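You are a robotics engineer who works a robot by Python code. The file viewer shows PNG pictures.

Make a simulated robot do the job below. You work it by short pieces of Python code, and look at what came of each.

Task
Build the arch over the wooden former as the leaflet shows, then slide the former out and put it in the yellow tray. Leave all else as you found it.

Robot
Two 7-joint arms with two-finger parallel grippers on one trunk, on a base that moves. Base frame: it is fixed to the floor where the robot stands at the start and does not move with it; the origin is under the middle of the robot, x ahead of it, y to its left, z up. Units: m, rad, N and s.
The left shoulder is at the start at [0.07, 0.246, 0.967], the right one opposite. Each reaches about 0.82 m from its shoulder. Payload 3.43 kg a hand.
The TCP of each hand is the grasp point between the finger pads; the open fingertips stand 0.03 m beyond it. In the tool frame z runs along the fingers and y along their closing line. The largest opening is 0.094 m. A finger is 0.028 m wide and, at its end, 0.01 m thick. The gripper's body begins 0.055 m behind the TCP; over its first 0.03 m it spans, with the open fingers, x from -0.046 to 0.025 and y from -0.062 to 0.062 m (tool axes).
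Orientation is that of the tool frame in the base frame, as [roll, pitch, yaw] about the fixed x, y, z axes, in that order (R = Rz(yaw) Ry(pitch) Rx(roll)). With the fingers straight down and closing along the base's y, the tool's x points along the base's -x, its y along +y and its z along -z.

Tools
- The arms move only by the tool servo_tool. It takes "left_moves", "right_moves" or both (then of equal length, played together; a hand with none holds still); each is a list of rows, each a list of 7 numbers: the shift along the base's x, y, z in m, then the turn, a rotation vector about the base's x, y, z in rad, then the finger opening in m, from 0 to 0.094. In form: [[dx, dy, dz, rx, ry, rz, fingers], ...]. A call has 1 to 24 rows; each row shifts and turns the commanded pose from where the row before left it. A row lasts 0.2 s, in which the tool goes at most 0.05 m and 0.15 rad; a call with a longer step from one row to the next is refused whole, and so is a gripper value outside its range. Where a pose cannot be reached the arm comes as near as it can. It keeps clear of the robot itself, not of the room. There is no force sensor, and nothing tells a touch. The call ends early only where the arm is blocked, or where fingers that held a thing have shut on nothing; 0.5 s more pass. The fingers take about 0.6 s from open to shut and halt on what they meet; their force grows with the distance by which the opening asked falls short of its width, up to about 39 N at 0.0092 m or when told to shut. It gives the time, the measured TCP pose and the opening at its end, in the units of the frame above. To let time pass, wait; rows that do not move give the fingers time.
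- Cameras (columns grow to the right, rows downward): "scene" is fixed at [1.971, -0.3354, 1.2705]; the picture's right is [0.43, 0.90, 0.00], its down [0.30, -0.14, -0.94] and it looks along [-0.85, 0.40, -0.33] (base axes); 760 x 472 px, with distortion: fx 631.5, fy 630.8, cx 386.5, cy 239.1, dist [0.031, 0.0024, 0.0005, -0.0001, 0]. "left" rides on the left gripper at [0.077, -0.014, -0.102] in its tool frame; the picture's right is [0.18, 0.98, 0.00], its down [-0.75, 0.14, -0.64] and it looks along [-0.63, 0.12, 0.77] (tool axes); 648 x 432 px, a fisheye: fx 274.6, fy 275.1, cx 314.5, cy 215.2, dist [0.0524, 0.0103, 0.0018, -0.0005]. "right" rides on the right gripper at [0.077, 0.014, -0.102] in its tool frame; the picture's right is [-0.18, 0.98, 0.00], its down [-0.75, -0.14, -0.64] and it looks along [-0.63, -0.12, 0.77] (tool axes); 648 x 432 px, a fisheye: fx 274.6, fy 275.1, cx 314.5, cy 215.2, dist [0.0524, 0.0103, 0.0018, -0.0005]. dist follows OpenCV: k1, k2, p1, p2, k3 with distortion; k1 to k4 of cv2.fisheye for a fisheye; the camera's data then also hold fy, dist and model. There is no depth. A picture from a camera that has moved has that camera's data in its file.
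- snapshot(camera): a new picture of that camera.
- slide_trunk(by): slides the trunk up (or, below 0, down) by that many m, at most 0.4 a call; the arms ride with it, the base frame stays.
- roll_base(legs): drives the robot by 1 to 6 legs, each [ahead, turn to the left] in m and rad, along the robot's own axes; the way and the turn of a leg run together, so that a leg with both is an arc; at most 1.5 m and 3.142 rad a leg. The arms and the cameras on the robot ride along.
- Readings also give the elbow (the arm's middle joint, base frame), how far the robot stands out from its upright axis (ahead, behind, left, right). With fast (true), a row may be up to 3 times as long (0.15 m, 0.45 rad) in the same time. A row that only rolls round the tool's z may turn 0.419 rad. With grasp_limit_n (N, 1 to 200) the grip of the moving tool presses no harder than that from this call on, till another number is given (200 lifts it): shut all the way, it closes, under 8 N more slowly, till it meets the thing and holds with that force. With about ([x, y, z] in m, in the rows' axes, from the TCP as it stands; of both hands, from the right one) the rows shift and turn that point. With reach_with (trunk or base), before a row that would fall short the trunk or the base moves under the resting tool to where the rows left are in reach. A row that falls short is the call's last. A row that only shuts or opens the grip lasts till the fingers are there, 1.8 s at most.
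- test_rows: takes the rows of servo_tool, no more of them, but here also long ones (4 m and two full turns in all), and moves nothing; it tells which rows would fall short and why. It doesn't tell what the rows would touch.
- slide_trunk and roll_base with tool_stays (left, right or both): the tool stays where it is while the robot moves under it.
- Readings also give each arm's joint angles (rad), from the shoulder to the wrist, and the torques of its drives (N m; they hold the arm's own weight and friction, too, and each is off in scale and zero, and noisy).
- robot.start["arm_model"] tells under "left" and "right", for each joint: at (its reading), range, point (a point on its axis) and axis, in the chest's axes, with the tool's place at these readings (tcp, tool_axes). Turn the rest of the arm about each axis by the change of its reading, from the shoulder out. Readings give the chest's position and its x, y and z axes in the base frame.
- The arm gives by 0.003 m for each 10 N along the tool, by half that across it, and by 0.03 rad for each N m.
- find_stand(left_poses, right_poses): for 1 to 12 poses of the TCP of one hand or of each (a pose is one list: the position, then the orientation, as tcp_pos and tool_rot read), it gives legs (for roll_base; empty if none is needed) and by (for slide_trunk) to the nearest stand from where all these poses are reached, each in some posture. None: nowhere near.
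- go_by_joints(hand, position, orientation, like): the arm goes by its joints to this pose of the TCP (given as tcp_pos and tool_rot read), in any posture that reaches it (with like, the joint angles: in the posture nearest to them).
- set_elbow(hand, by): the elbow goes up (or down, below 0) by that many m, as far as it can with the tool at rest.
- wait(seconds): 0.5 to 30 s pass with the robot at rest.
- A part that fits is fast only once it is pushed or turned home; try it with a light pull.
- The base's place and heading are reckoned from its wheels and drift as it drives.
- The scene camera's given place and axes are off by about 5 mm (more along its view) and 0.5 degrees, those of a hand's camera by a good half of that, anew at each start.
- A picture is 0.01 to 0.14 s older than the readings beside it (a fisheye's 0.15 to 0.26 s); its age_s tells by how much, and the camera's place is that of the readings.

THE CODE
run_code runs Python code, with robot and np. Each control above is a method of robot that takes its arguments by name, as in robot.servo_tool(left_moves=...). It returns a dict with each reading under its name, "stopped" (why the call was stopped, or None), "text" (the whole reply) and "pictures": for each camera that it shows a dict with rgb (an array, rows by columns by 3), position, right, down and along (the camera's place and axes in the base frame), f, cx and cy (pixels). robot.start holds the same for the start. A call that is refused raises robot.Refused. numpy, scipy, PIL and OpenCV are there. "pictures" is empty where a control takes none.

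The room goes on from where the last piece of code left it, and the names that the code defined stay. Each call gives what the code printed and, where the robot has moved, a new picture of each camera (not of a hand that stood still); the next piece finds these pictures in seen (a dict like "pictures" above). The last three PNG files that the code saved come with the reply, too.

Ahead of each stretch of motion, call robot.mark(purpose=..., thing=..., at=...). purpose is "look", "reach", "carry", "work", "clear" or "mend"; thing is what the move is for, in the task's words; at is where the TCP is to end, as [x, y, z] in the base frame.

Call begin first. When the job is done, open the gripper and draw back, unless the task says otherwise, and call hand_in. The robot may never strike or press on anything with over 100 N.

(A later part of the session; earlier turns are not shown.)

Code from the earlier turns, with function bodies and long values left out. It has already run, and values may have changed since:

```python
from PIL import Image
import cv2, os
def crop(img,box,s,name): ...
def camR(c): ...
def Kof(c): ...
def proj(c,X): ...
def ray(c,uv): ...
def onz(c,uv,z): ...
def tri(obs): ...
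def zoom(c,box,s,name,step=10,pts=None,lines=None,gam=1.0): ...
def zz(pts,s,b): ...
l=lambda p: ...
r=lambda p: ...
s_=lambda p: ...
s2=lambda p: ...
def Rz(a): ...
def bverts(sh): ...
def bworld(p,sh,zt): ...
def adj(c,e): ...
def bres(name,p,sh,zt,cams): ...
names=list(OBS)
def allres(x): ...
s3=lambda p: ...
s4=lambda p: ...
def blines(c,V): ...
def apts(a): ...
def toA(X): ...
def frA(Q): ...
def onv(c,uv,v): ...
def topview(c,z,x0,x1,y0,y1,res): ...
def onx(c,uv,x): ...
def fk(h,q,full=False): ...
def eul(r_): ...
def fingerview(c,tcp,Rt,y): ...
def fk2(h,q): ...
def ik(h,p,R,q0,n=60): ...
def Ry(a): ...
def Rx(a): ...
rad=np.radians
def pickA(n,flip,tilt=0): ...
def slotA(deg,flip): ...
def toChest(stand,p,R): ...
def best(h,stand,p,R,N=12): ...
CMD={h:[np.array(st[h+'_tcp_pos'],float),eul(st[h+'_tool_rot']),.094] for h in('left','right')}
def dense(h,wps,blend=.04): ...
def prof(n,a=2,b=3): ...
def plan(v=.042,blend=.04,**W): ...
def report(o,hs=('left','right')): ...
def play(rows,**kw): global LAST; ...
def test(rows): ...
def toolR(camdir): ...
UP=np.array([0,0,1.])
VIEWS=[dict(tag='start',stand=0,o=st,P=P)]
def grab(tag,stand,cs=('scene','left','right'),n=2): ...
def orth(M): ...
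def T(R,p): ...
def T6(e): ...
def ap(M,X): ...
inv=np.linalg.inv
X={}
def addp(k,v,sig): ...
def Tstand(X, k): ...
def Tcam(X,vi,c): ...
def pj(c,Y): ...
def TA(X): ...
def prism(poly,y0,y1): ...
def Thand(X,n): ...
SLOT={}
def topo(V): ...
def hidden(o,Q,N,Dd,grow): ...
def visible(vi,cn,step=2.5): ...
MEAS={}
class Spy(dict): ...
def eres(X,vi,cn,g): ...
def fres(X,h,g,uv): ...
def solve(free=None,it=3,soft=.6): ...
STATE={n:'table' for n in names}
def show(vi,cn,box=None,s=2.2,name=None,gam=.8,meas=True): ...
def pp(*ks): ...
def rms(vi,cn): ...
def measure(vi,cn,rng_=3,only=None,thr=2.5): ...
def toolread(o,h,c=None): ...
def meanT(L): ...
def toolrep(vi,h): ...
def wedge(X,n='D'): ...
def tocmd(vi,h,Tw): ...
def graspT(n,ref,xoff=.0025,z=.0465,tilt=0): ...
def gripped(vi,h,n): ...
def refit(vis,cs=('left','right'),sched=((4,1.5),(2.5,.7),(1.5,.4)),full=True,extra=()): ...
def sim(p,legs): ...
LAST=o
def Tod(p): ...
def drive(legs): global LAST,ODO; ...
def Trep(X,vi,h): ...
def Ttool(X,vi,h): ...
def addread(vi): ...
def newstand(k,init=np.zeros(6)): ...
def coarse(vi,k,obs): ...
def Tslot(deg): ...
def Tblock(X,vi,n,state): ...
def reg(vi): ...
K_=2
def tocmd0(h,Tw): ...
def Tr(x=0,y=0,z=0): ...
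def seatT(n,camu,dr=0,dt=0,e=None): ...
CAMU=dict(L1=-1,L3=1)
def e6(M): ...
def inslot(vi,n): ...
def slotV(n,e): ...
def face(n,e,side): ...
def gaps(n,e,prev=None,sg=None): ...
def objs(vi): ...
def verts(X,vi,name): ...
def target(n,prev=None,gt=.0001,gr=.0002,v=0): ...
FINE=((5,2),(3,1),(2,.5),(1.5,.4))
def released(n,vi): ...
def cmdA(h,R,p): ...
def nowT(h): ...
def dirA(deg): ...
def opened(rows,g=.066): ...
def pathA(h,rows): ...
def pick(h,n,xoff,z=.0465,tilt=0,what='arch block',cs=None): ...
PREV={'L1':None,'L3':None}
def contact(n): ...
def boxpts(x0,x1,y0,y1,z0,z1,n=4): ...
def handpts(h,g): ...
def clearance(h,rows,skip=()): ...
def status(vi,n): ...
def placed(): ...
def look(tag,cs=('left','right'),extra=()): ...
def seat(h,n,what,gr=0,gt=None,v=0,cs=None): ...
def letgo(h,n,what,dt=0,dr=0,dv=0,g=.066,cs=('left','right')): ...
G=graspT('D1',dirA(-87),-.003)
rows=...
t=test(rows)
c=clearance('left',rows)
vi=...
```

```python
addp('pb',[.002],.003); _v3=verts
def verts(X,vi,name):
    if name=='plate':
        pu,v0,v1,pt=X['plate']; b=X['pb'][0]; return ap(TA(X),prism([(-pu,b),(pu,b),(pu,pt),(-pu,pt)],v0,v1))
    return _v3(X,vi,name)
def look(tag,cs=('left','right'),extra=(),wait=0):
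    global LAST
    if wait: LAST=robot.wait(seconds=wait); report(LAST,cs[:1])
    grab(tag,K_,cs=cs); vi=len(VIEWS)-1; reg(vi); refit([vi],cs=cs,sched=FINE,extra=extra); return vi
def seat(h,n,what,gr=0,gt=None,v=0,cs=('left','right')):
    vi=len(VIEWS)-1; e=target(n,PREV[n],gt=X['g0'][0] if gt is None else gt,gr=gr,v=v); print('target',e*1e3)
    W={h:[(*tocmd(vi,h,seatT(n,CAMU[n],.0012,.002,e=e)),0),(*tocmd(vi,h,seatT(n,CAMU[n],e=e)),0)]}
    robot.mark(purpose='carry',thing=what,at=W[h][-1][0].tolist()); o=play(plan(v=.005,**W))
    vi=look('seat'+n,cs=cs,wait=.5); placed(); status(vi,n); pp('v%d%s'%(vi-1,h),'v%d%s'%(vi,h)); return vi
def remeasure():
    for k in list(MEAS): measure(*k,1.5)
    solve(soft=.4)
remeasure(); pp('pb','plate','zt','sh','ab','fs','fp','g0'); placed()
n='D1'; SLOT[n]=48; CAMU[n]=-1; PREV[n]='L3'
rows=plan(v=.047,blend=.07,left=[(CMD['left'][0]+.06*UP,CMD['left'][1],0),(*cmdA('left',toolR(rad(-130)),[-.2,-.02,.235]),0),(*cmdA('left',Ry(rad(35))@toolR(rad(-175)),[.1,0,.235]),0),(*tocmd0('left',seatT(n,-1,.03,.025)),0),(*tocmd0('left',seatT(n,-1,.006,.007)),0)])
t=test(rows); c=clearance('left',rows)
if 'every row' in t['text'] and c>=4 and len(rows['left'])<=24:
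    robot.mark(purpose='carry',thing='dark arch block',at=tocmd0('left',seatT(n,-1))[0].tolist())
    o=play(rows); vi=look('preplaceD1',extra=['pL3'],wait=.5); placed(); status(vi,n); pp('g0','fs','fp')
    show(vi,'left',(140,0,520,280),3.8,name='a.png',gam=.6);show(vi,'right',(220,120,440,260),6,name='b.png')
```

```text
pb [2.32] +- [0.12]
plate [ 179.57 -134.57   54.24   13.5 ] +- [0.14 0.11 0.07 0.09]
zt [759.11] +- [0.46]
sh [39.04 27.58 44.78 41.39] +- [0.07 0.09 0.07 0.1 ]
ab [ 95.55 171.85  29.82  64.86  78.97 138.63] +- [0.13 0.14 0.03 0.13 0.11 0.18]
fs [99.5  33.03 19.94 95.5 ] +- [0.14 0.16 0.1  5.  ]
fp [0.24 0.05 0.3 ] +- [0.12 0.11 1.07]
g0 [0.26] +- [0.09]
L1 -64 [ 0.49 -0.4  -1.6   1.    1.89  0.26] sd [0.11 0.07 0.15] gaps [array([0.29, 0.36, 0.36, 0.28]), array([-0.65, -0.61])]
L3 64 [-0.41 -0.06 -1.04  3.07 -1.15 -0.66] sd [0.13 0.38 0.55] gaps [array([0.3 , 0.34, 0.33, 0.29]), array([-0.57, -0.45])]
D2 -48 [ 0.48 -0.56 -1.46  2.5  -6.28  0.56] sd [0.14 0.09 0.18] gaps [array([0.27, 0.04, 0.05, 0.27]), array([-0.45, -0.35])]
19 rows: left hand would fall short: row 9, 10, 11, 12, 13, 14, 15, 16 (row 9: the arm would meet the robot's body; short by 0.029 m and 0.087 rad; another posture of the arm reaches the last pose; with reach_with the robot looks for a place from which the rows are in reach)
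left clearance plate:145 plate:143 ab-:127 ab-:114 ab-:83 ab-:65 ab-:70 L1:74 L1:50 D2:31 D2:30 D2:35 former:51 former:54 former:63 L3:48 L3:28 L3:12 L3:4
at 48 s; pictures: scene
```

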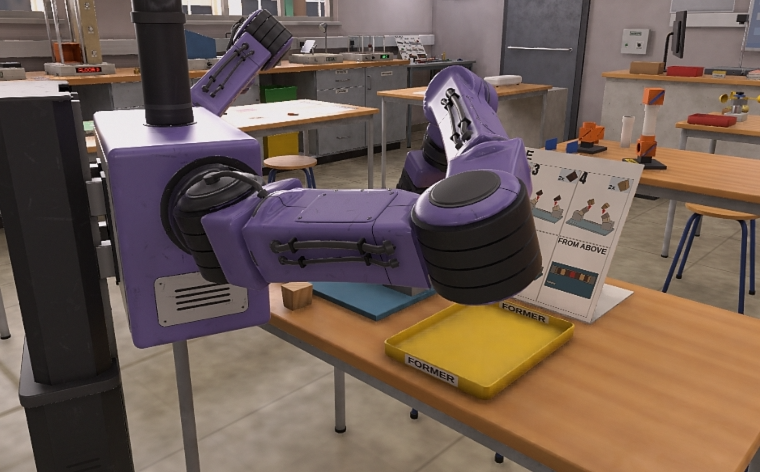

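```python
def cand(v1,v2,u1=-.2,a1=-130,tl=0):
    return plan(v=.047,blend=.07,left=[(CMD['left'][0]+.06*UP,CMD['left'][1],0),(*cmdA('left',Ry(rad(tl))@toolR(rad(a1)),[u1,v1,.235]),0),(*cmdA('left',Ry(rad(35))@toolR(rad(-175)),[.1,v2,.235]),0),(*tocmd0('left',seatT(n,-1,.03,.025)),0),(*tocmd0('left',seatT(n,-1,.006,.007)),0)])
for a in((.03,.02),(.07,.04),(.11,.05),(.07,.04,-.2,-160,15)):
    print(a); t=test(cand(*a))
print(t.keys())
```

```text
(0.03, 0.02)
20 rows: every row is in reach
(0.07, 0.04)
21 rows: every row is in reach
(0.11, 0.05)
21 rows: every row is in reach
(0.07, 0.04, -0.2, -160, 15)
22 rows: every row is in reach
dict_keys(['stopped', 'text', 'every row is in reach', 'pictures'])
at 48 s; pictures: scene
```

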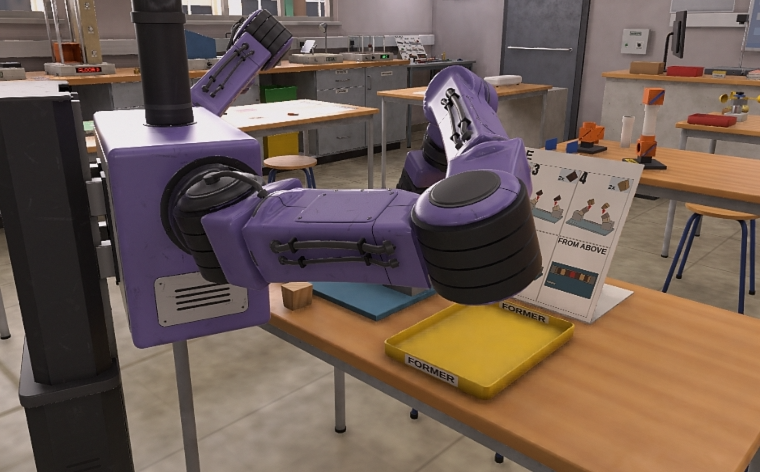

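```python
def clearance(h,rows,skip=(),load=None):
    VIEWS.append(dict(state=dict(STATE),P={})); 
    G={n:topo(verts(X,-1,n))[1:] for n in objs(-1) if STATE.get(n) not in('left','right') and n not in skip}; VIEWS.pop()
    held=[n for n in names if STATE[n]==h]; Ts=Tstand(X,K_); Tt=inv(Ts)@nowT(h); out=[]
    for w in rows[h]:
        m=(9,'')
        for k in range(3):
            Tt=T(cv2.Rodrigues(w[3:6]/3)[0]@Tt[:3,:3],Tt[:3,3]+w[:3]/3); Q=handpts(h,max(w[6],.045 if held else .027))
            if held:
                b=boxpts(-1,1,-.0224,.0224,0,.0414,5); b[:,0]*=.0139+b[:,2]*.14; Q=np.r_[Q,ap(Thand(X,held[0]),b)]
            if load is not None: Q=np.r_[Q,load]
            Q=ap(Ts@Tt,Q); m=min([m]+[(float((Q@N.T-D).max(1).min()),n) for n,(N,D) in G.items()])
        out.append('%s:%.0f'%(m[1],m[0]*1e3))
    print(h,'clearance',' '.join(out)); return min(float(s.split(':')[1]) for s in out)
def safe(rows,c=4):
    t=test(rows); return 'every row' in t['text'] and min(clearance(h,rows) for h in rows)>=c and len(next(iter(rows.values())))<=24
rows=cand(.05,.03,-.21)
if safe(rows):
    robot.mark(purpose='carry',thing='dark arch block',at=tocmd0('left',seatT(n,-1))[0].tolist())
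    o=play(rows); vi=look('preplaceD1',extra=['pL3'],wait=.5); placed(); status(vi,n); pp('g0','fs','fp')
    show(vi,'left',(140,0,520,280),3.8,name='a.png',gam=.6);show(vi,'right',(220,120,440,260),6,name='b.png')
```

```text
20 rows: every row is in reach
left clearance plate:145 plate:144 ab-:133 ab-:112 ab-:100 ab-:81 ab-:71 ab-:77 L1:83 L1:54 D2:38 D2:28 D2:34 former:51 former:53 former:61 L3:51 L3:32 L3:16 former:7
left [0.9672, 0.2005, 0.9008] err mm [-2.  -1.7  1.7] deg [ 0.3  -0.06  0.15] gap 0.0442 q [2.286, -0.218, 0.501, 1.438, -0.007, -2.021, 0.283] elb [0.9284, 0.0388, 1.2183]
t 53.6 stopped None chest [1.0902, -0.2646, 1.0573]
left [0.9671, 0.2005, 0.9012] err mm [-2.1 -1.7  2.1] deg [ 0.3  -0.06  0.15] gap 0.0442 q [2.288, -0.218, 0.501, 1.438, -0.007, -2.021, 0.281] elb [0.926, 0.0371, 1.22]
t 54.1 stopped None chest [1.0901, -0.2646, 1.0573]
14 left {'D1': (138, 0.18), 'D2': (4, 0.16), 'D4': (5, 0.09), 'K': (40, 0.06), 'L2': (51, 0.08), 'L3': (42, 0.18), 'L4': (79, 0.13), 'plate': (69, 0.19), 'ab-': (18, 0.28), 'ab+': (7, 0.39), 'former': (72, 0.09)}
14 right {'D2': (7, 0.09), 'L1': (8, 0.08), 'L3': (16, 0.08), 'plate': (95, 0.13), 'ab-': (28, 0.12), 'ab+': (70, 0.17), 'former': (38, 0.22)}
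L1 -64 [ 0.47 -0.4  -1.64  1.09  1.58  0.27] sd [0.1  0.06 0.14] gaps [array([0.29, 0.36, 0.35, 0.29]), array([-0.72, -0.67])]
L3 64 [-0.42 -0.11 -0.96  4.03 -0.59 -1.32] sd [0.12 0.13 0.17] gaps [array([0.37, 0.39, 0.35, 0.33]), array([-0.5 , -0.34])]
D2 -48 [ 0.47 -0.52 -1.45  3.95 -6.78  1.03] sd [0.13 0.06 0.16] gaps [array([0.27, 0.04, 0.04, 0.27]), array([-0.51, -0.35])]
D1 in slot [-6.13 -1.66  5.82 -3.21  1.26 -3.68] gaps [array([6.98, 7.02, 6.92, 6.88]), array([6.57, 6.44])]
g0 [0.27] +- [0.08]
fs [99.5  33.06 19.84 95.5 ] +- [0.14 0.16 0.05 5.  ]
fp [ 0.22 -0.02  0.47] +- [0.12 0.07 0.92]
at 54 s; pictures: scene, left, a.png, b.png
```

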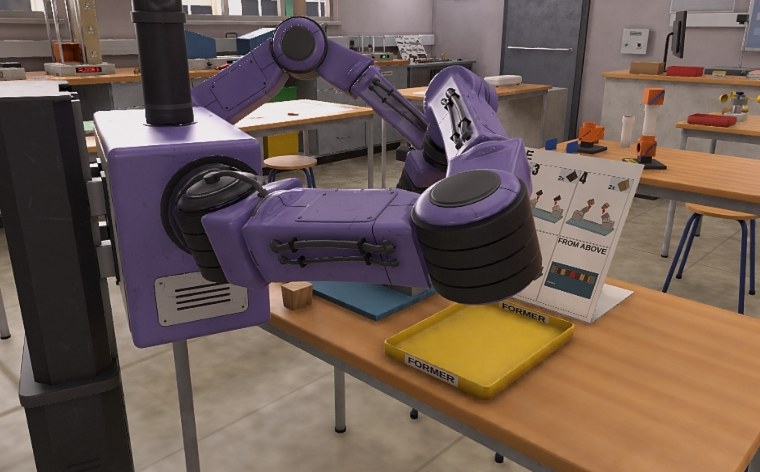

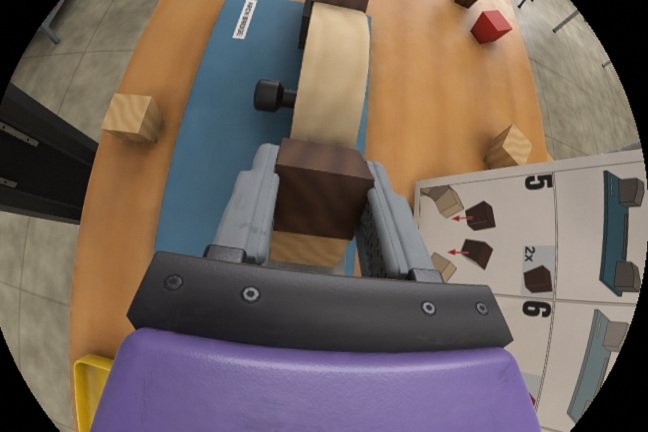

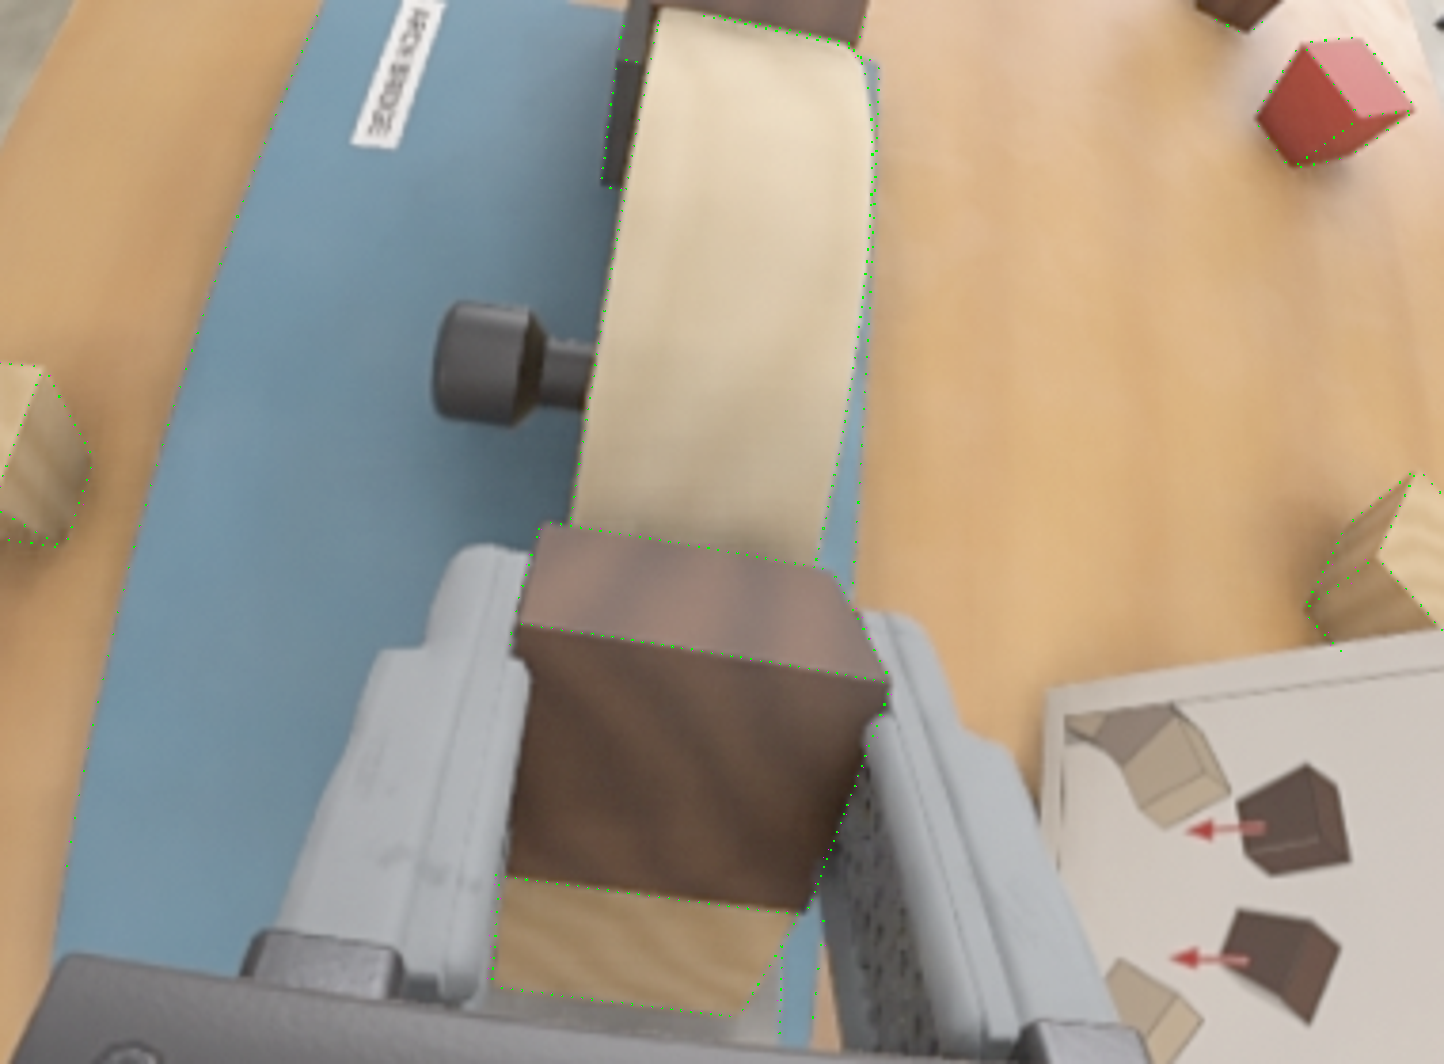

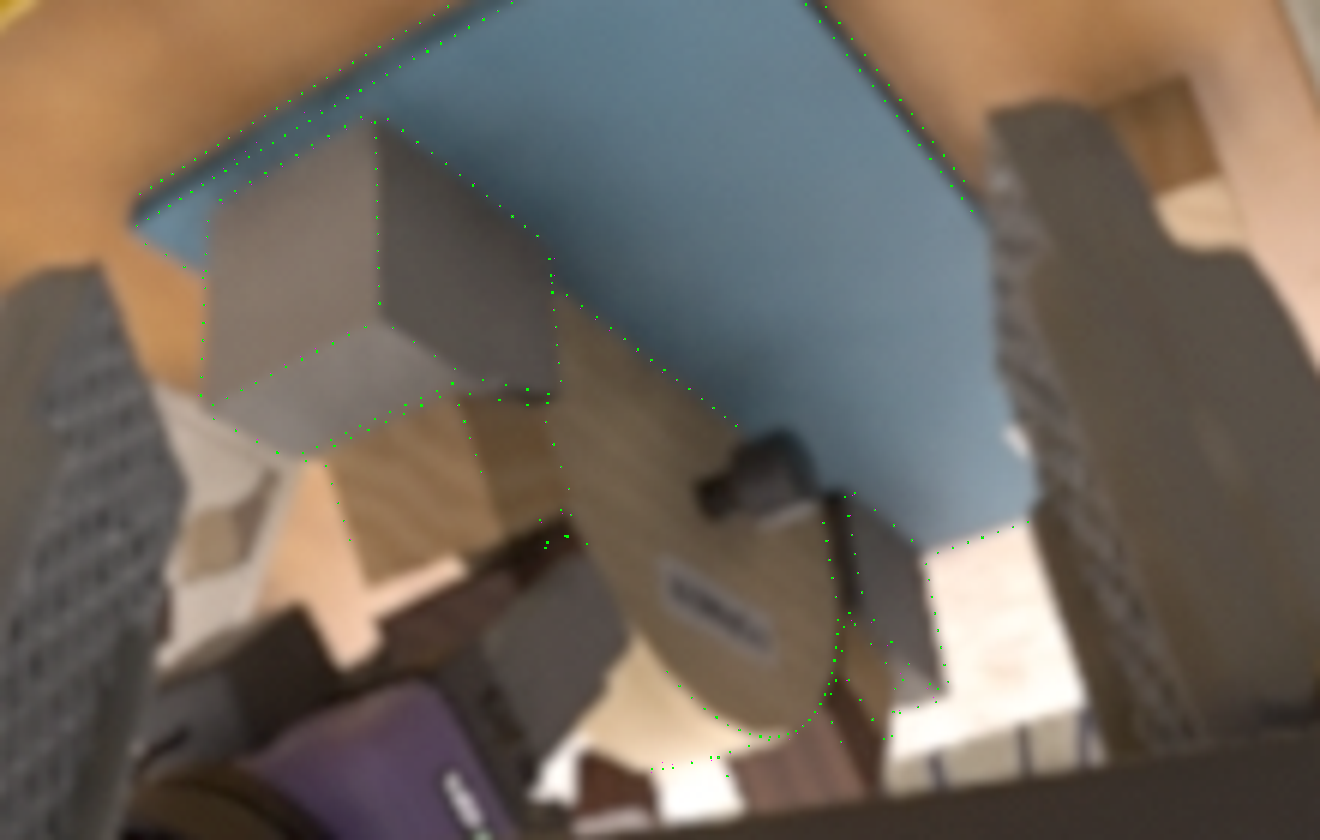

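```python
vi=seat('left','D1','dark arch block',gr=0,v=-.0002)
show(vi,'left',(140,0,520,280),3.8,name='a.png',gam=.6);show(vi,'right',(220,120,440,260),6,name='b.png')
```

```text
target [-0.3133 -0.2    -0.6994  0.      2.3284  0.    ]
left [0.9676, 0.2034, 0.8933] err mm [-0.2  0.2  2.9] deg [0.34 0.25 0.13] gap 0.0442 q [2.265, -0.229, 0.49, 1.426, -0.023, -2.009, 0.283] elb [0.9297, 0.0397, 1.2166]
t 54.9 stopped None chest [1.09, -0.2648, 1.0573]
left [0.9676, 0.2033, 0.8932] err mm [-0.2  0.1  2.8] deg [0.34 0.25 0.13] gap 0.0442 q [2.265, -0.229, 0.49, 1.428, -0.023, -2.007, 0.283] elb [0.9297, 0.0397, 1.2166]
t 55.4 stopped None chest [1.0899, -0.2648, 1.0573]
15 left {'D1': (128, 0.15), 'D4': (3, 0.08), 'K': (42, 0.07), 'L2': (48, 0.1), 'L3': (57, 0.19), 'L4': (85, 0.12), 'plate': (74, 0.21), 'ab-': (17, 0.2), 'ab+': (6, 0.32), 'former': (80, 0.1)}
15 right {'D2': (8, 0.06), 'L1': (8, 0.12), 'L3': (12, 0.16), 'plate': (97, 0.13), 'ab-': (28, 0.09), 'ab+': (71, 0.17), 'former': (38, 0.22)}
L1 -64 [ 0.48 -0.39 -1.64  1.33  0.6   0.27] sd [0.1  0.06 0.14] gaps [array([0.29, 0.37, 0.37, 0.29]), array([-0.76, -0.71])]
L3 64 [-0.47 -0.11 -0.88  4.88  5.65 -0.69] sd [0.12 0.1  0.14] gaps [array([0.5 , 0.31, 0.31, 0.5 ]), array([-0.4 , -0.21])]
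D2 -48 [ 0.49 -0.5  -1.48  4.52 -7.67  1.16] sd [0.13 0.06 0.16] gaps [array([0.28, 0.07, 0.07, 0.28]), array([-0.58, -0.4 ])]
D1 in slot [-0.54  0.86  0.3   1.68  6.98  2.36] gaps [array([0.5 , 0.57, 0.75, 0.67]), array([0.99, 1.05])]
v14left [-0.39 -1.23  0.43  2.51  0.22  3.75] +- [0.35 0.26 0.32 1.32 1.37 1.32]
v15left [-0.32 -0.26 -0.55  0.22  4.36  1.57] +- [0.34 0.26 0.32 1.32 1.35 1.32]
at 55 s; pictures: scene, left, a.png, b.png
```

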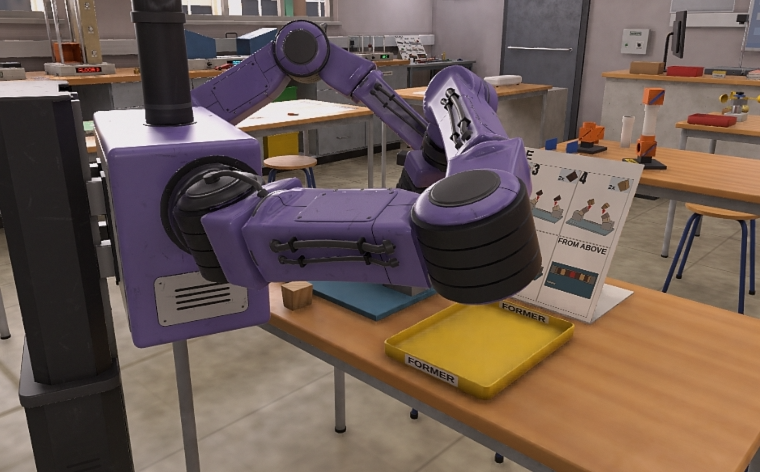

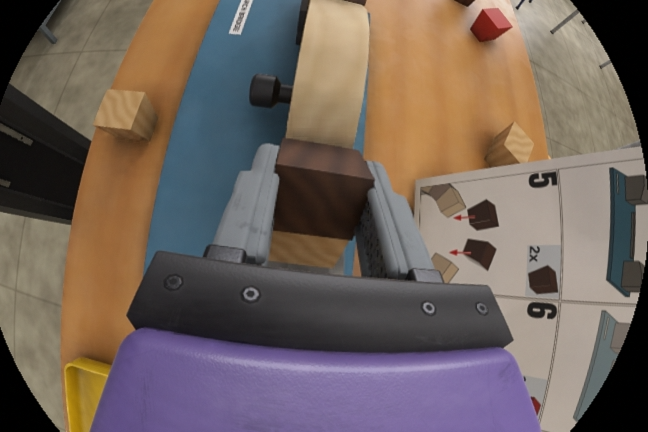

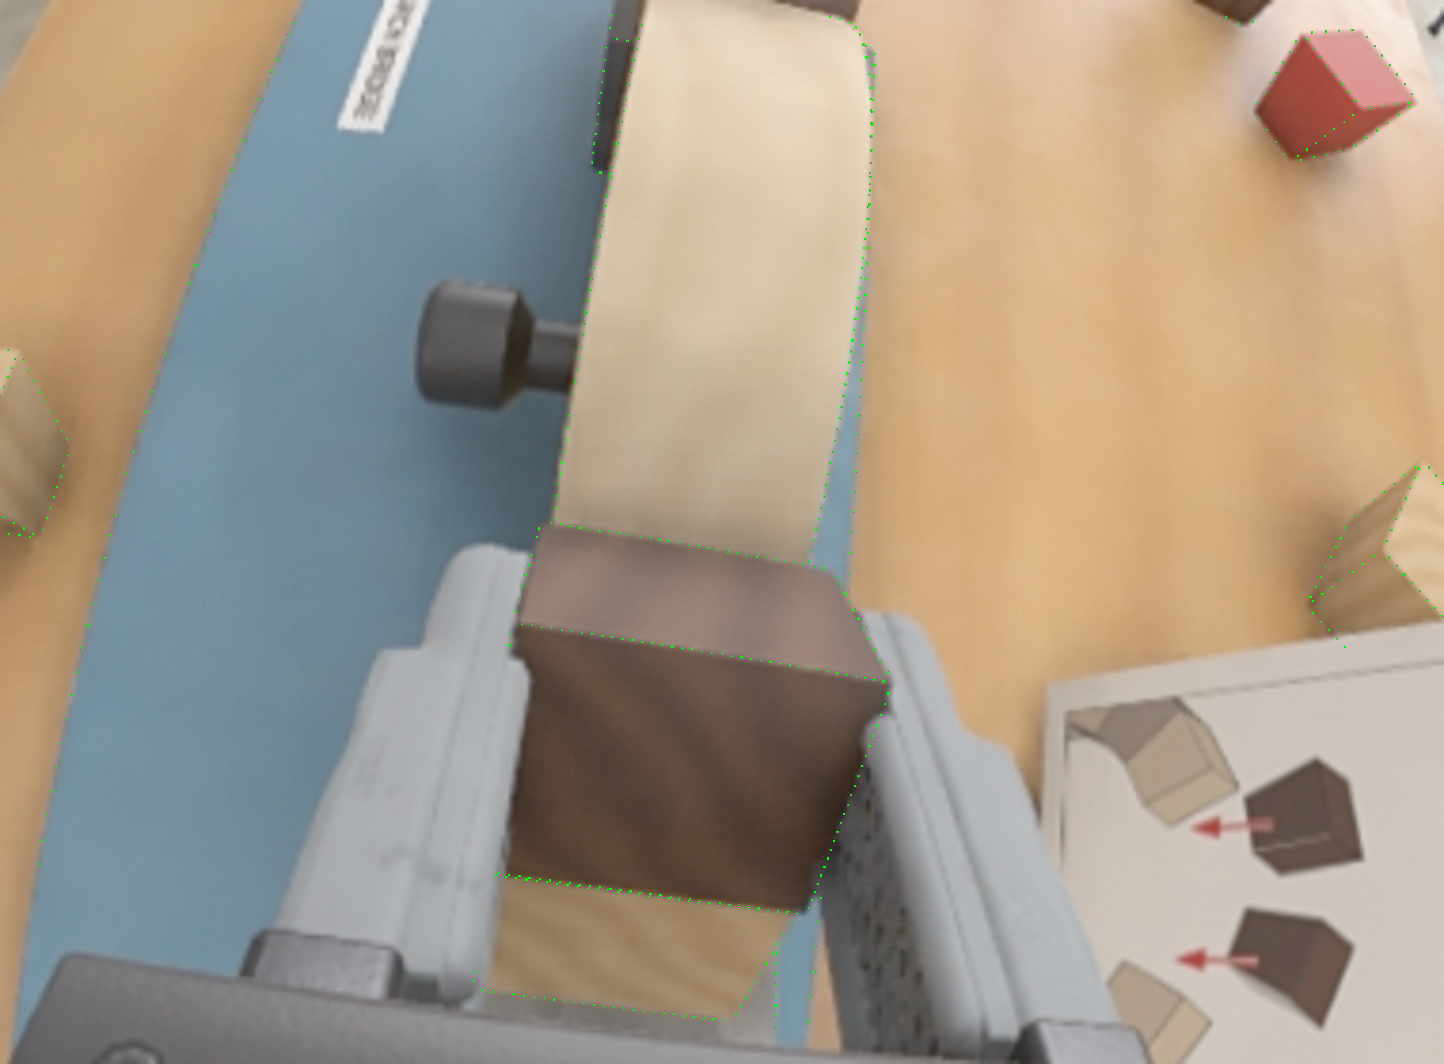

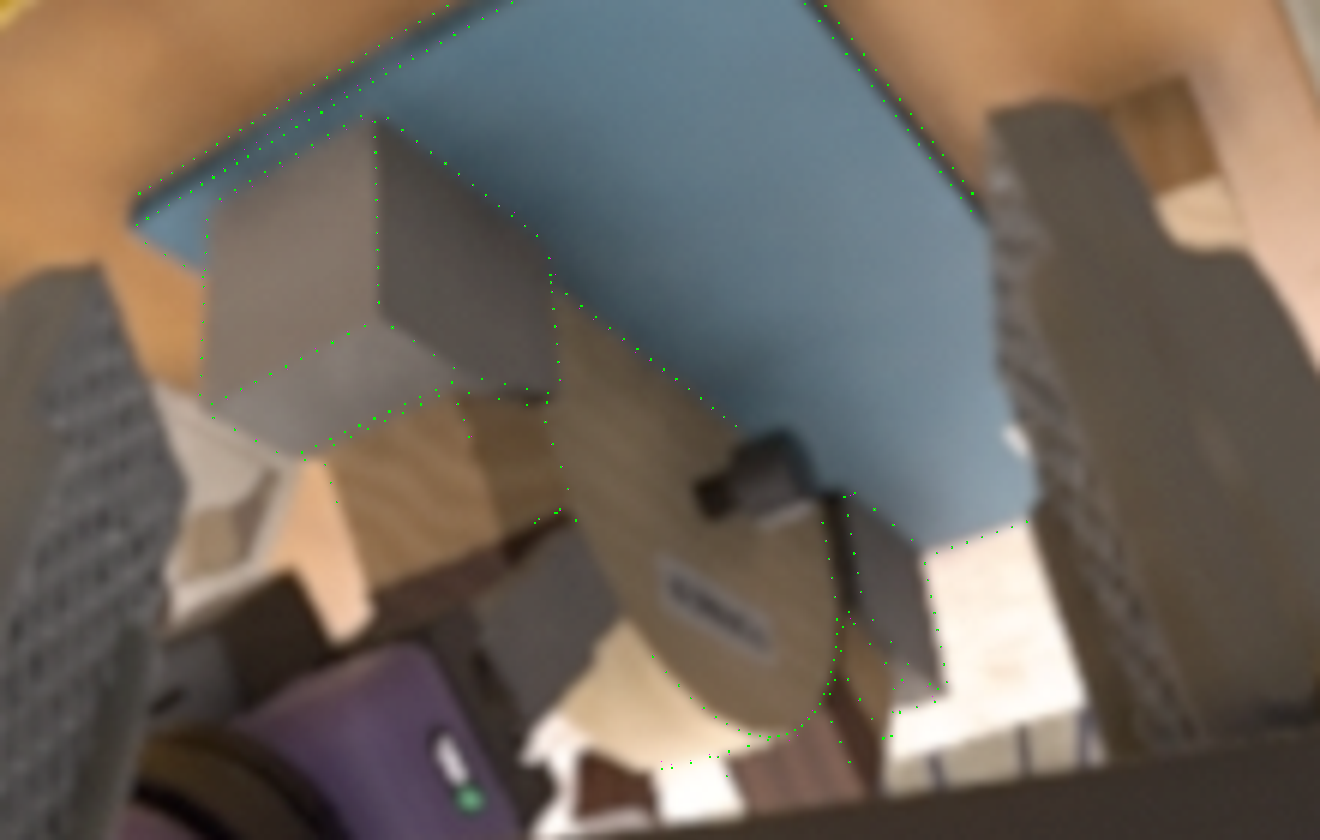

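```python
def letgo(h,n,what,dt=0,dr=0,dv=0,g=.066,cs=('left','right')):
    vi=len(VIEWS)-1; d=np.array([-np.sign(SLOT[n])*dt,dv,dr]); dw=(inv(Tstand(X,K_))@TA(X)@Tslot(SLOT[n]))[:3,:3]@d
    rows=[[0,0,0,0,0,0,g]]
    if np.abs(d).max()>0: rows=[[*dw,0,0,0,0],[0]*7]+rows
    robot.mark(purpose='clear',thing=what,at=(CMD[h][0]+dw).tolist())
    e=inslot(vi,n); e[:3]+=d; addp('p'+n,e,[.001,.001,.0012,.006,.008,.008]); STATE[n]='p'+n
    if SLOT[n]: contact(n)
    o=play({h:np.array(rows,float)}); vi=look('open'+n,cs=cs,extra=['p'+n]); placed(); return vi
vi=letgo('left','D1','dark arch block',dr=-.0009,dv=-.0007)
show(vi,'left',(140,0,520,280),3.8,name='a.png',gam=.6)
def posec(h,Tw,g,skip=()):
    VIEWS.append(dict(state=dict(STATE),P={})); G={n:topo(verts(X,-1,n))[1:] for n in objs(-1) if STATE.get(n) not in('left','right') and n not in skip}; VIEWS.pop()
    Q=ap(Tw,handpts(h,g)); return sorted((round(float((Q@N.T-D).max(1).min())*1e3),n) for n,(N,D) in G.items())[:3]
for tl in(0,-10,-15,-20,-25):
    G=graspT('L2',dirA(-122),.003,tilt=rad(tl)); print(tl,posec('left',G,.066),posec('left',G@Tr(0,0,-.05),.07),posec('left',G@Tr(0,0,-.1),.07),ap(inv(TA(X))@G,[0,0,-.19]))
# leaflet's left edge from several views
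def rayw(vi,cn,uv):
    c=dict(VIEWS[vi]['P'][cn]); M=inv(TA(X))@Tcam(X,vi,cn); c['position']=M[:3,3]; c['right'],c['down'],c['along']=M[:3,:3].T; return c,np.array(uv,float)
print(tri([rayw(15,'left',zz((1048,681),3.8,(140,0))),rayw(5,'right',zz((215,258),3,(100,0))),rayw(9,'left',zz((1058,408),3.8,(140,0)))]))
c,uv=rayw(0,'scene',s4((909,274))); d=ray(c,uv)[0]; print(c['position']+d*(.045-c['position'][0])/d[0])
V=verts(X,0,'finleaf'); ims=[]
for i,cn in((9,'left'),(15,'left')):
    ls=[pj(VIEWS[i]['P'][cn],ap(inv(Tcam(X,i,cn)),np.linspace(V[a],V[b],30))) for a,b in((0,3),(1,2),(0,4))]
    ims.append(np.array(zoom(VIEWS[i]['P'][cn],(350,80,648,400),2.4,None,0,lines=ls)))
Image.fromarray(np.hstack(ims)).save('b.png')
```

```text
left [0.9665, 0.2029, 0.8921] err mm [-0.9  0.6  2.3] deg [0.34 0.25 0.13] gap 0.0663 q [2.265, -0.227, 0.49, 1.431, -0.026, -2.002, 0.283] elb [0.9297, 0.0397, 1.2166]
t 56.4 stopped None chest [1.0901, -0.2646, 1.0572]
16 left {'D1': (158, 0.11), 'D4': (3, 0.08), 'K': (43, 0.07), 'L2': (51, 0.09), 'L3': (78, 0.16), 'L4': (87, 0.13), 'plate': (64, 0.19), 'ab-': (17, 0.24), 'ab+': (30, 0.18), 'former': (86, 0.12)}
16 right {'D1': (3, 0.17), 'D2': (6, 0.1), 'L1': (7, 0.09), 'L3': (12, 0.17), 'plate': (96, 0.12), 'ab-': (28, 0.14), 'ab+': (70, 0.18), 'former': (35, 0.2)}
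L1 -64 [ 0.49 -0.39 -1.71  1.67  0.91  0.34] sd [0.1  0.06 0.13] gaps [array([0.31, 0.36, 0.36, 0.31]), array([-0.79, -0.73])]
L3 64 [-0.47 -0.1  -0.94  5.31  2.44 -1.74] sd [0.11 0.08 0.12] gaps [array([0.48, 0.39, 0.34, 0.43]), array([-0.42, -0.2 ])]
D2 -48 [ 0.5  -0.5  -1.52  4.99 -7.25  1.18] sd [0.12 0.06 0.15] gaps [array([0.29, 0.05, 0.05, 0.29]), array([-0.58, -0.38])]
D1 48 [-0.35  0.6  -0.74  1.95  3.82 -2.85] sd [0.12 0.09 0.18] gaps [array([0.26, 0.31, 0.3 , 0.26]), array([0.01, 0.09])]
0 [(0, 'finleaf'), (11, 'L2'), (95, 'K')] [(-6, 'finleaf'), (25, 'L2'), (106, 'D2')] [(-5, 'finleaf'), (75, 'L2'), (106, 'D2')] [-0.02    0.2432  0.2365]
-10 [(1, 'finleaf'), (11, 'L2'), (84, 'ab-')] [(-2, 'finleaf'), (22, 'L2'), (80, 'D2')] [(-1, 'finleaf'), (72, 'L2'), (78, 'D2')] [-0.0375  0.2153  0.2336]
-15 [(1, 'finleaf'), (11, 'L2'), (77, 'ab-')] [(2, 'finleaf'), (21, 'L2'), (68, 'D2')] [(10, 'finleaf'), (65, 'D2'), (69, 'L2')] [-0.0461  0.2016  0.23  ]
-20 [(5, 'finleaf'), (11, 'L2'), (69, 'ab-')] [(4, 'finleaf'), (19, 'L2'), (57, 'D2')] [(21, 'finleaf'), (53, 'D2'), (66, 'L2')] [-0.0545  0.1882  0.225 ]
-25 [(6, 'finleaf'), (11, 'L2'), (64, 'ab-')] [(9, 'finleaf'), (17, 'L2'), (47, 'D2')] [(29, 'finleaf'), (39, 'D2'), (57, 'L1')] [-0.0626  0.1752  0.2187]
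(array([0.0359, 0.1179, 0.0036]), [array([ 0.2, -0.1]), array([ 0.8, -1.5]), array([0.5, 1. ])])
[0.045  0.2514 0.267 ]
at 56 s; pictures: scene, left, a.png, b.png
```

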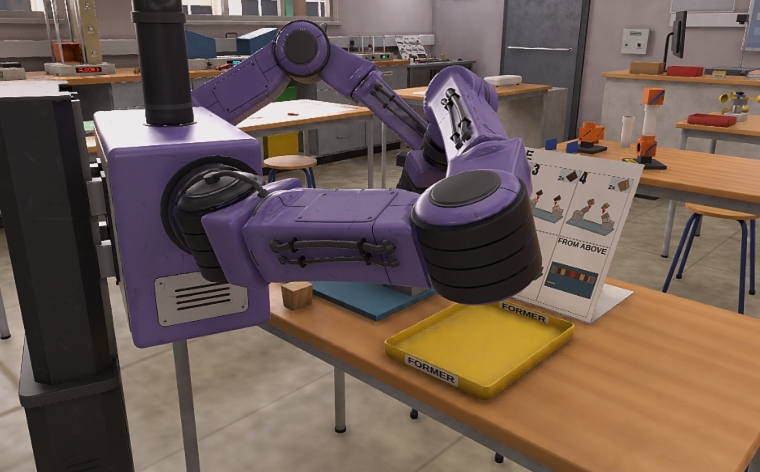

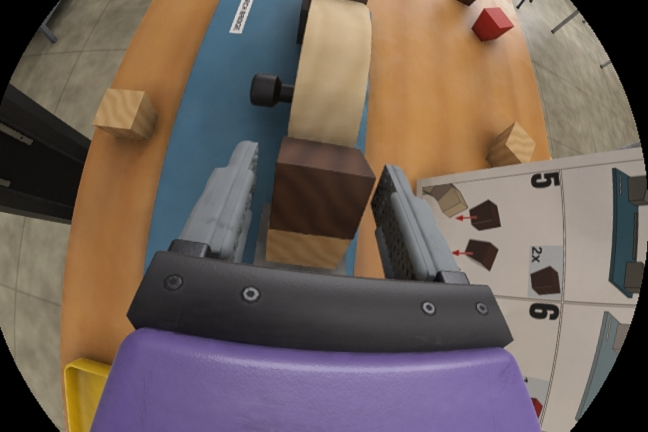

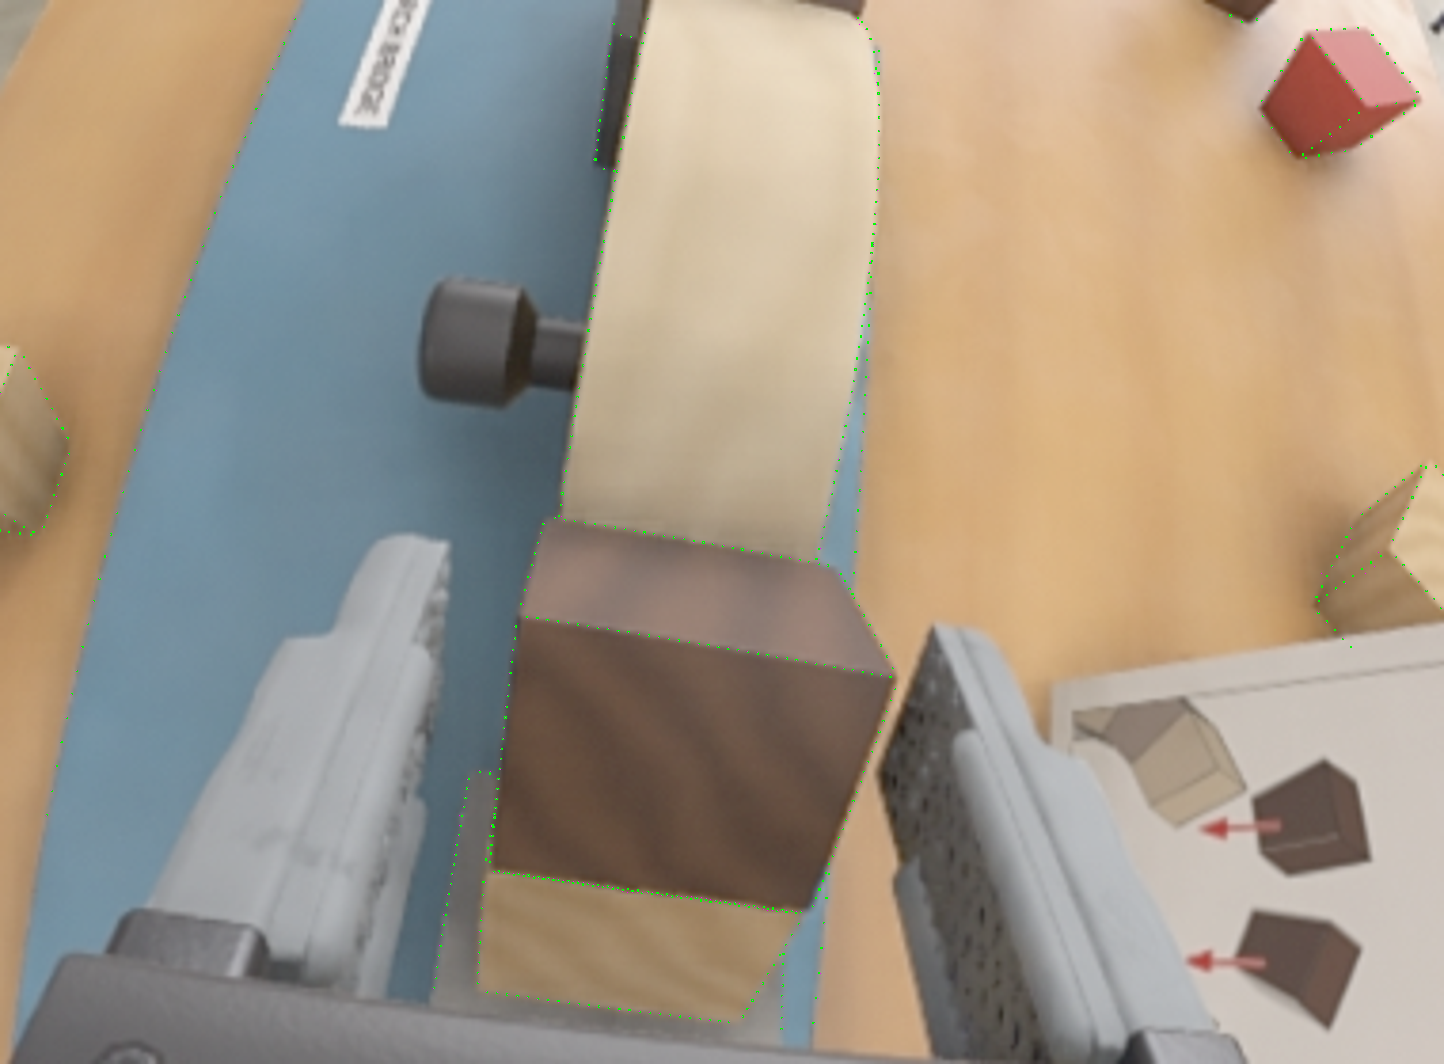

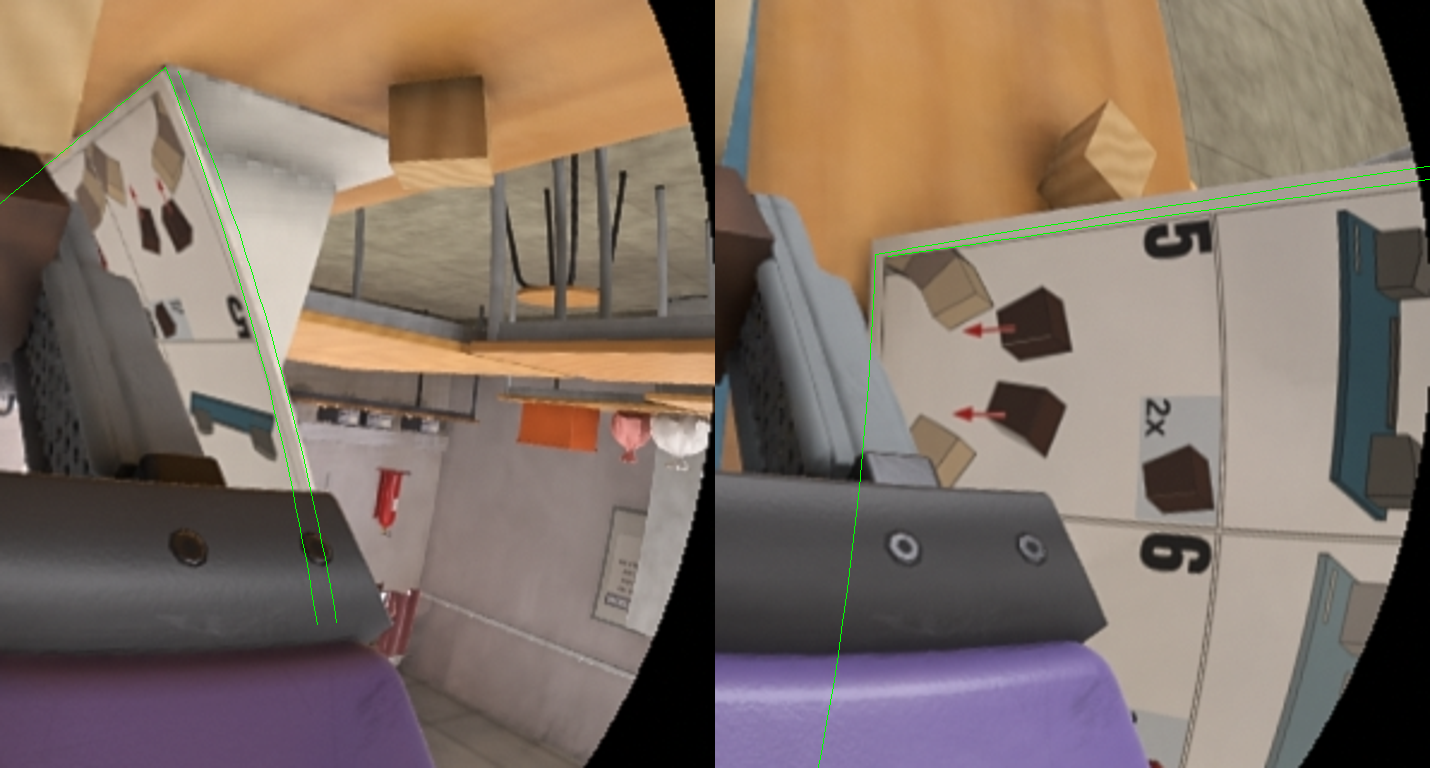

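```python
_v4=verts
def verts(X,vi,name):
    if name=='finleaf':
        V=prism([(.114,0),(.124,0),(.267,.272),(.25,.272)],.034,.465); return ap(TA(X),V[:,[1,0,2]])
    return _v4(X,vi,name)
def cyl(r_,z0,z1,n=6):
    a=np.arange(16)*np.pi/8; return np.array([(r_*np.cos(t),r_*np.sin(t),z) for t in a for z in np.linspace(z0,z1,n)])
FIX=np.r_[boxpts(-.03,.025,-.056,.056,-.12,-.055,9),boxpts(-.046,-.02,-.022,.022,-.11,-.055),cyl(.04,-.16,-.12),cyl(.052,-.24,-.16)]
def handpts(h,g):
    cy=-.014 if h=='left' else .014
    return np.r_[boxpts(-.014,.014,g/2,g/2+.012,0,.03),boxpts(-.014,.014,-g/2-.012,-g/2,0,.03),boxpts(-.016,.016,g/2,g/2+.02,-.07,.005),boxpts(-.016,.016,-g/2-.02,-g/2,-.07,.005),FIX,boxpts(.055,.112,cy-.024,cy+.024,-.14,-.086)]
TL=rad(-15)
G=graspT('L2',dirA(-122),0,tilt=TL); dx=dirA(-122); G4=graspT('L4',dirA(0),.003)
W={'left':[(*tocmd0('left',seatT('D1',-1,.05,.006)),.066),(*cmdA('left',Ry(rad(15))@toolR(rad(-160)),[.03,.05,.215]),.066),(*tocmd0('left',Tr(*(dx*.06+.095*UP))@G),.066),(*tocmd0('left',Tr(*(dx*.025+.04*UP))@G),.066)],
   'right':[(*cmdA('right',Ry(rad(12))@toolR(rad(-10)),[.17,-.18,.14]),.075),(*tocmd0('right',Tr(0,0,.07)@G4),.07),(*tocmd0('right',Tr(0,0,.04)@G4),.07)]}
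print(posec('left',G,.064))
rows=plan(v=.047,blend=.06,**W); ok=safe(rows); print(ok)
```

```text
[(7, 'finleaf'), (10, 'L2'), (76, 'D2')]
16 rows: every row is in reach
left clearance L3:10 D1:10 D1:15 D1:11 D1:9 D1:24 D1:40 former:40 former:31 former:39 finleaf:43 finleaf:26 finleaf:26 finleaf:23 finleaf:17 L2:13
right clearance ab+:135 ab+:123 ab+:103 ab+:91 ab+:90 ab+:87 ab+:88 L4:82 L4:68 L4:59 L4:53 L4:50 L4:46 L4:35 L4:22 L4:15
True
at 56 s; pictures: scene
```

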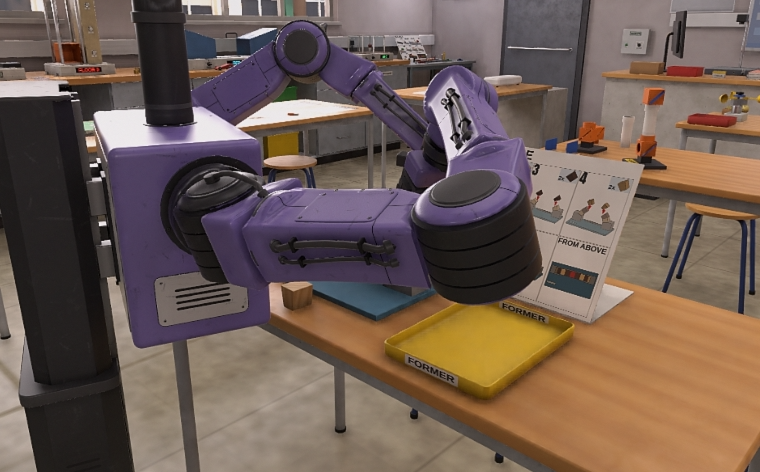

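```python
W['left'][0]=(*tocmd0('left',seatT('D1',-1,.068,.014)),.066)
rows=plan(v=.045,blend=.05,**W)
if safe(rows):
    robot.mark(purpose='reach',thing='two light arch blocks',at=tocmd0('left',G)[0].tolist())
    o=play(rows); vi=look('preL2L4',wait=.5); placed(); pp('L2','L4','v%dleft'%vi,'v%dright'%vi)
    show(vi,'left',name='a.png');show(vi,'right',name='b.png')
```

```text
17 rows: every row is in reach
left clearance L3:10 D1:11 D1:23 D1:23 D1:18 D1:17 D1:32 D1:45 former:37 former:29 former:43 finleaf:41 finleaf:27 finleaf:26 finleaf:23 finleaf:17 L2:13
right clearance ab+:135 ab+:124 ab+:107 ab+:92 ab+:90 ab+:89 ab+:87 ab+:89 L4:73 L4:63 L4:57 L4:53 L4:49 L4:46 L4:34 L4:21 L4:15
left [0.7627, 0.3622, 0.8454] err mm [0.8 0.6 1.9] deg [0.39 0.13 0.89] gap 0.0663 q [2.239, 0.607, 0.37, 1.422, -0.593, -0.881, 0.302] elb [0.6938, 0.0251, 1.1876]
right [0.9451, 0.0007, 0.8462] err mm [-0.8  2.5 -3.4] deg [-0.41 -0.28  0.8 ] gap 0.0706 q [1.812, -0.185, 1.386, 1.773, -0.918, -1.552, 0.471] elb [1.2616, 0.0741, 1.1183]
t 61.1 stopped None chest [1.0898, -0.2646, 1.0576]
left [0.7624, 0.3622, 0.8452] err mm [0.5 0.6 1.7] deg [0.39 0.13 0.89] gap 0.0663 q [2.238, 0.609, 0.37, 1.422, -0.593, -0.881, 0.302] elb [0.6938, 0.0251, 1.1876]
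t 61.6 stopped None chest [1.0898, -0.2647, 1.0576]
17 left {'K': (64, 0.15), 'L2': (125, 0.19)}
17 right {'D1': (20, 0.16), 'D2': (10, 0.14), 'K': (5, 0.18), 'L3': (28, 0.3), 'L4': (124, 0.24), 'plate': (75, 0.23), 'ab+': (48, 0.37), 'former': (126, 0.47)}
L1 -64 [ 0.46 -0.38 -1.76  1.49  1.01  0.36] sd [0.09 0.06 0.13] gaps [array([0.3 , 0.35, 0.34, 0.3 ]), array([-0.87, -0.81])]
L3 64 [-0.37 -0.13 -0.97  3.26  1.83 -1.52] sd [0.1  0.08 0.11] gaps [array([0.4 , 0.32, 0.27, 0.35]), array([-0.36, -0.23])]
D2 -48 [ 0.5  -0.49 -1.63  4.93 -7.68  0.87] sd [0.11 0.06 0.15] gaps [array([0.28, 0.04, 0.06, 0.29]), array([-0.72, -0.52])]
D1 48 [-0.26  0.63 -1.08  3.3   4.44 -2.4 ] sd [0.1  0.08 0.14] gaps [array([0.21, 0.23, 0.23, 0.21]), array([-0.33, -0.2 ])]
L2 [ 726.31  362.12 1386.42] +- [0.51 0.47 2.58]
L4 [921.8  -16.74 332.14] +- [0.5  0.59 1.99]
v17left [-0.11 -0.82  1.48 -0.3  -2.82 -4.42] +- [0.3  0.27 0.31 1.85 2.17 1.35]
v17right [-0.83 -0.39  0.5  -1.69  1.29 -3.12] +- [0.29 0.28 0.33 1.52 1.47 1.34]
at 62 s; pictures: scene, right, left, a.png, b.png
```

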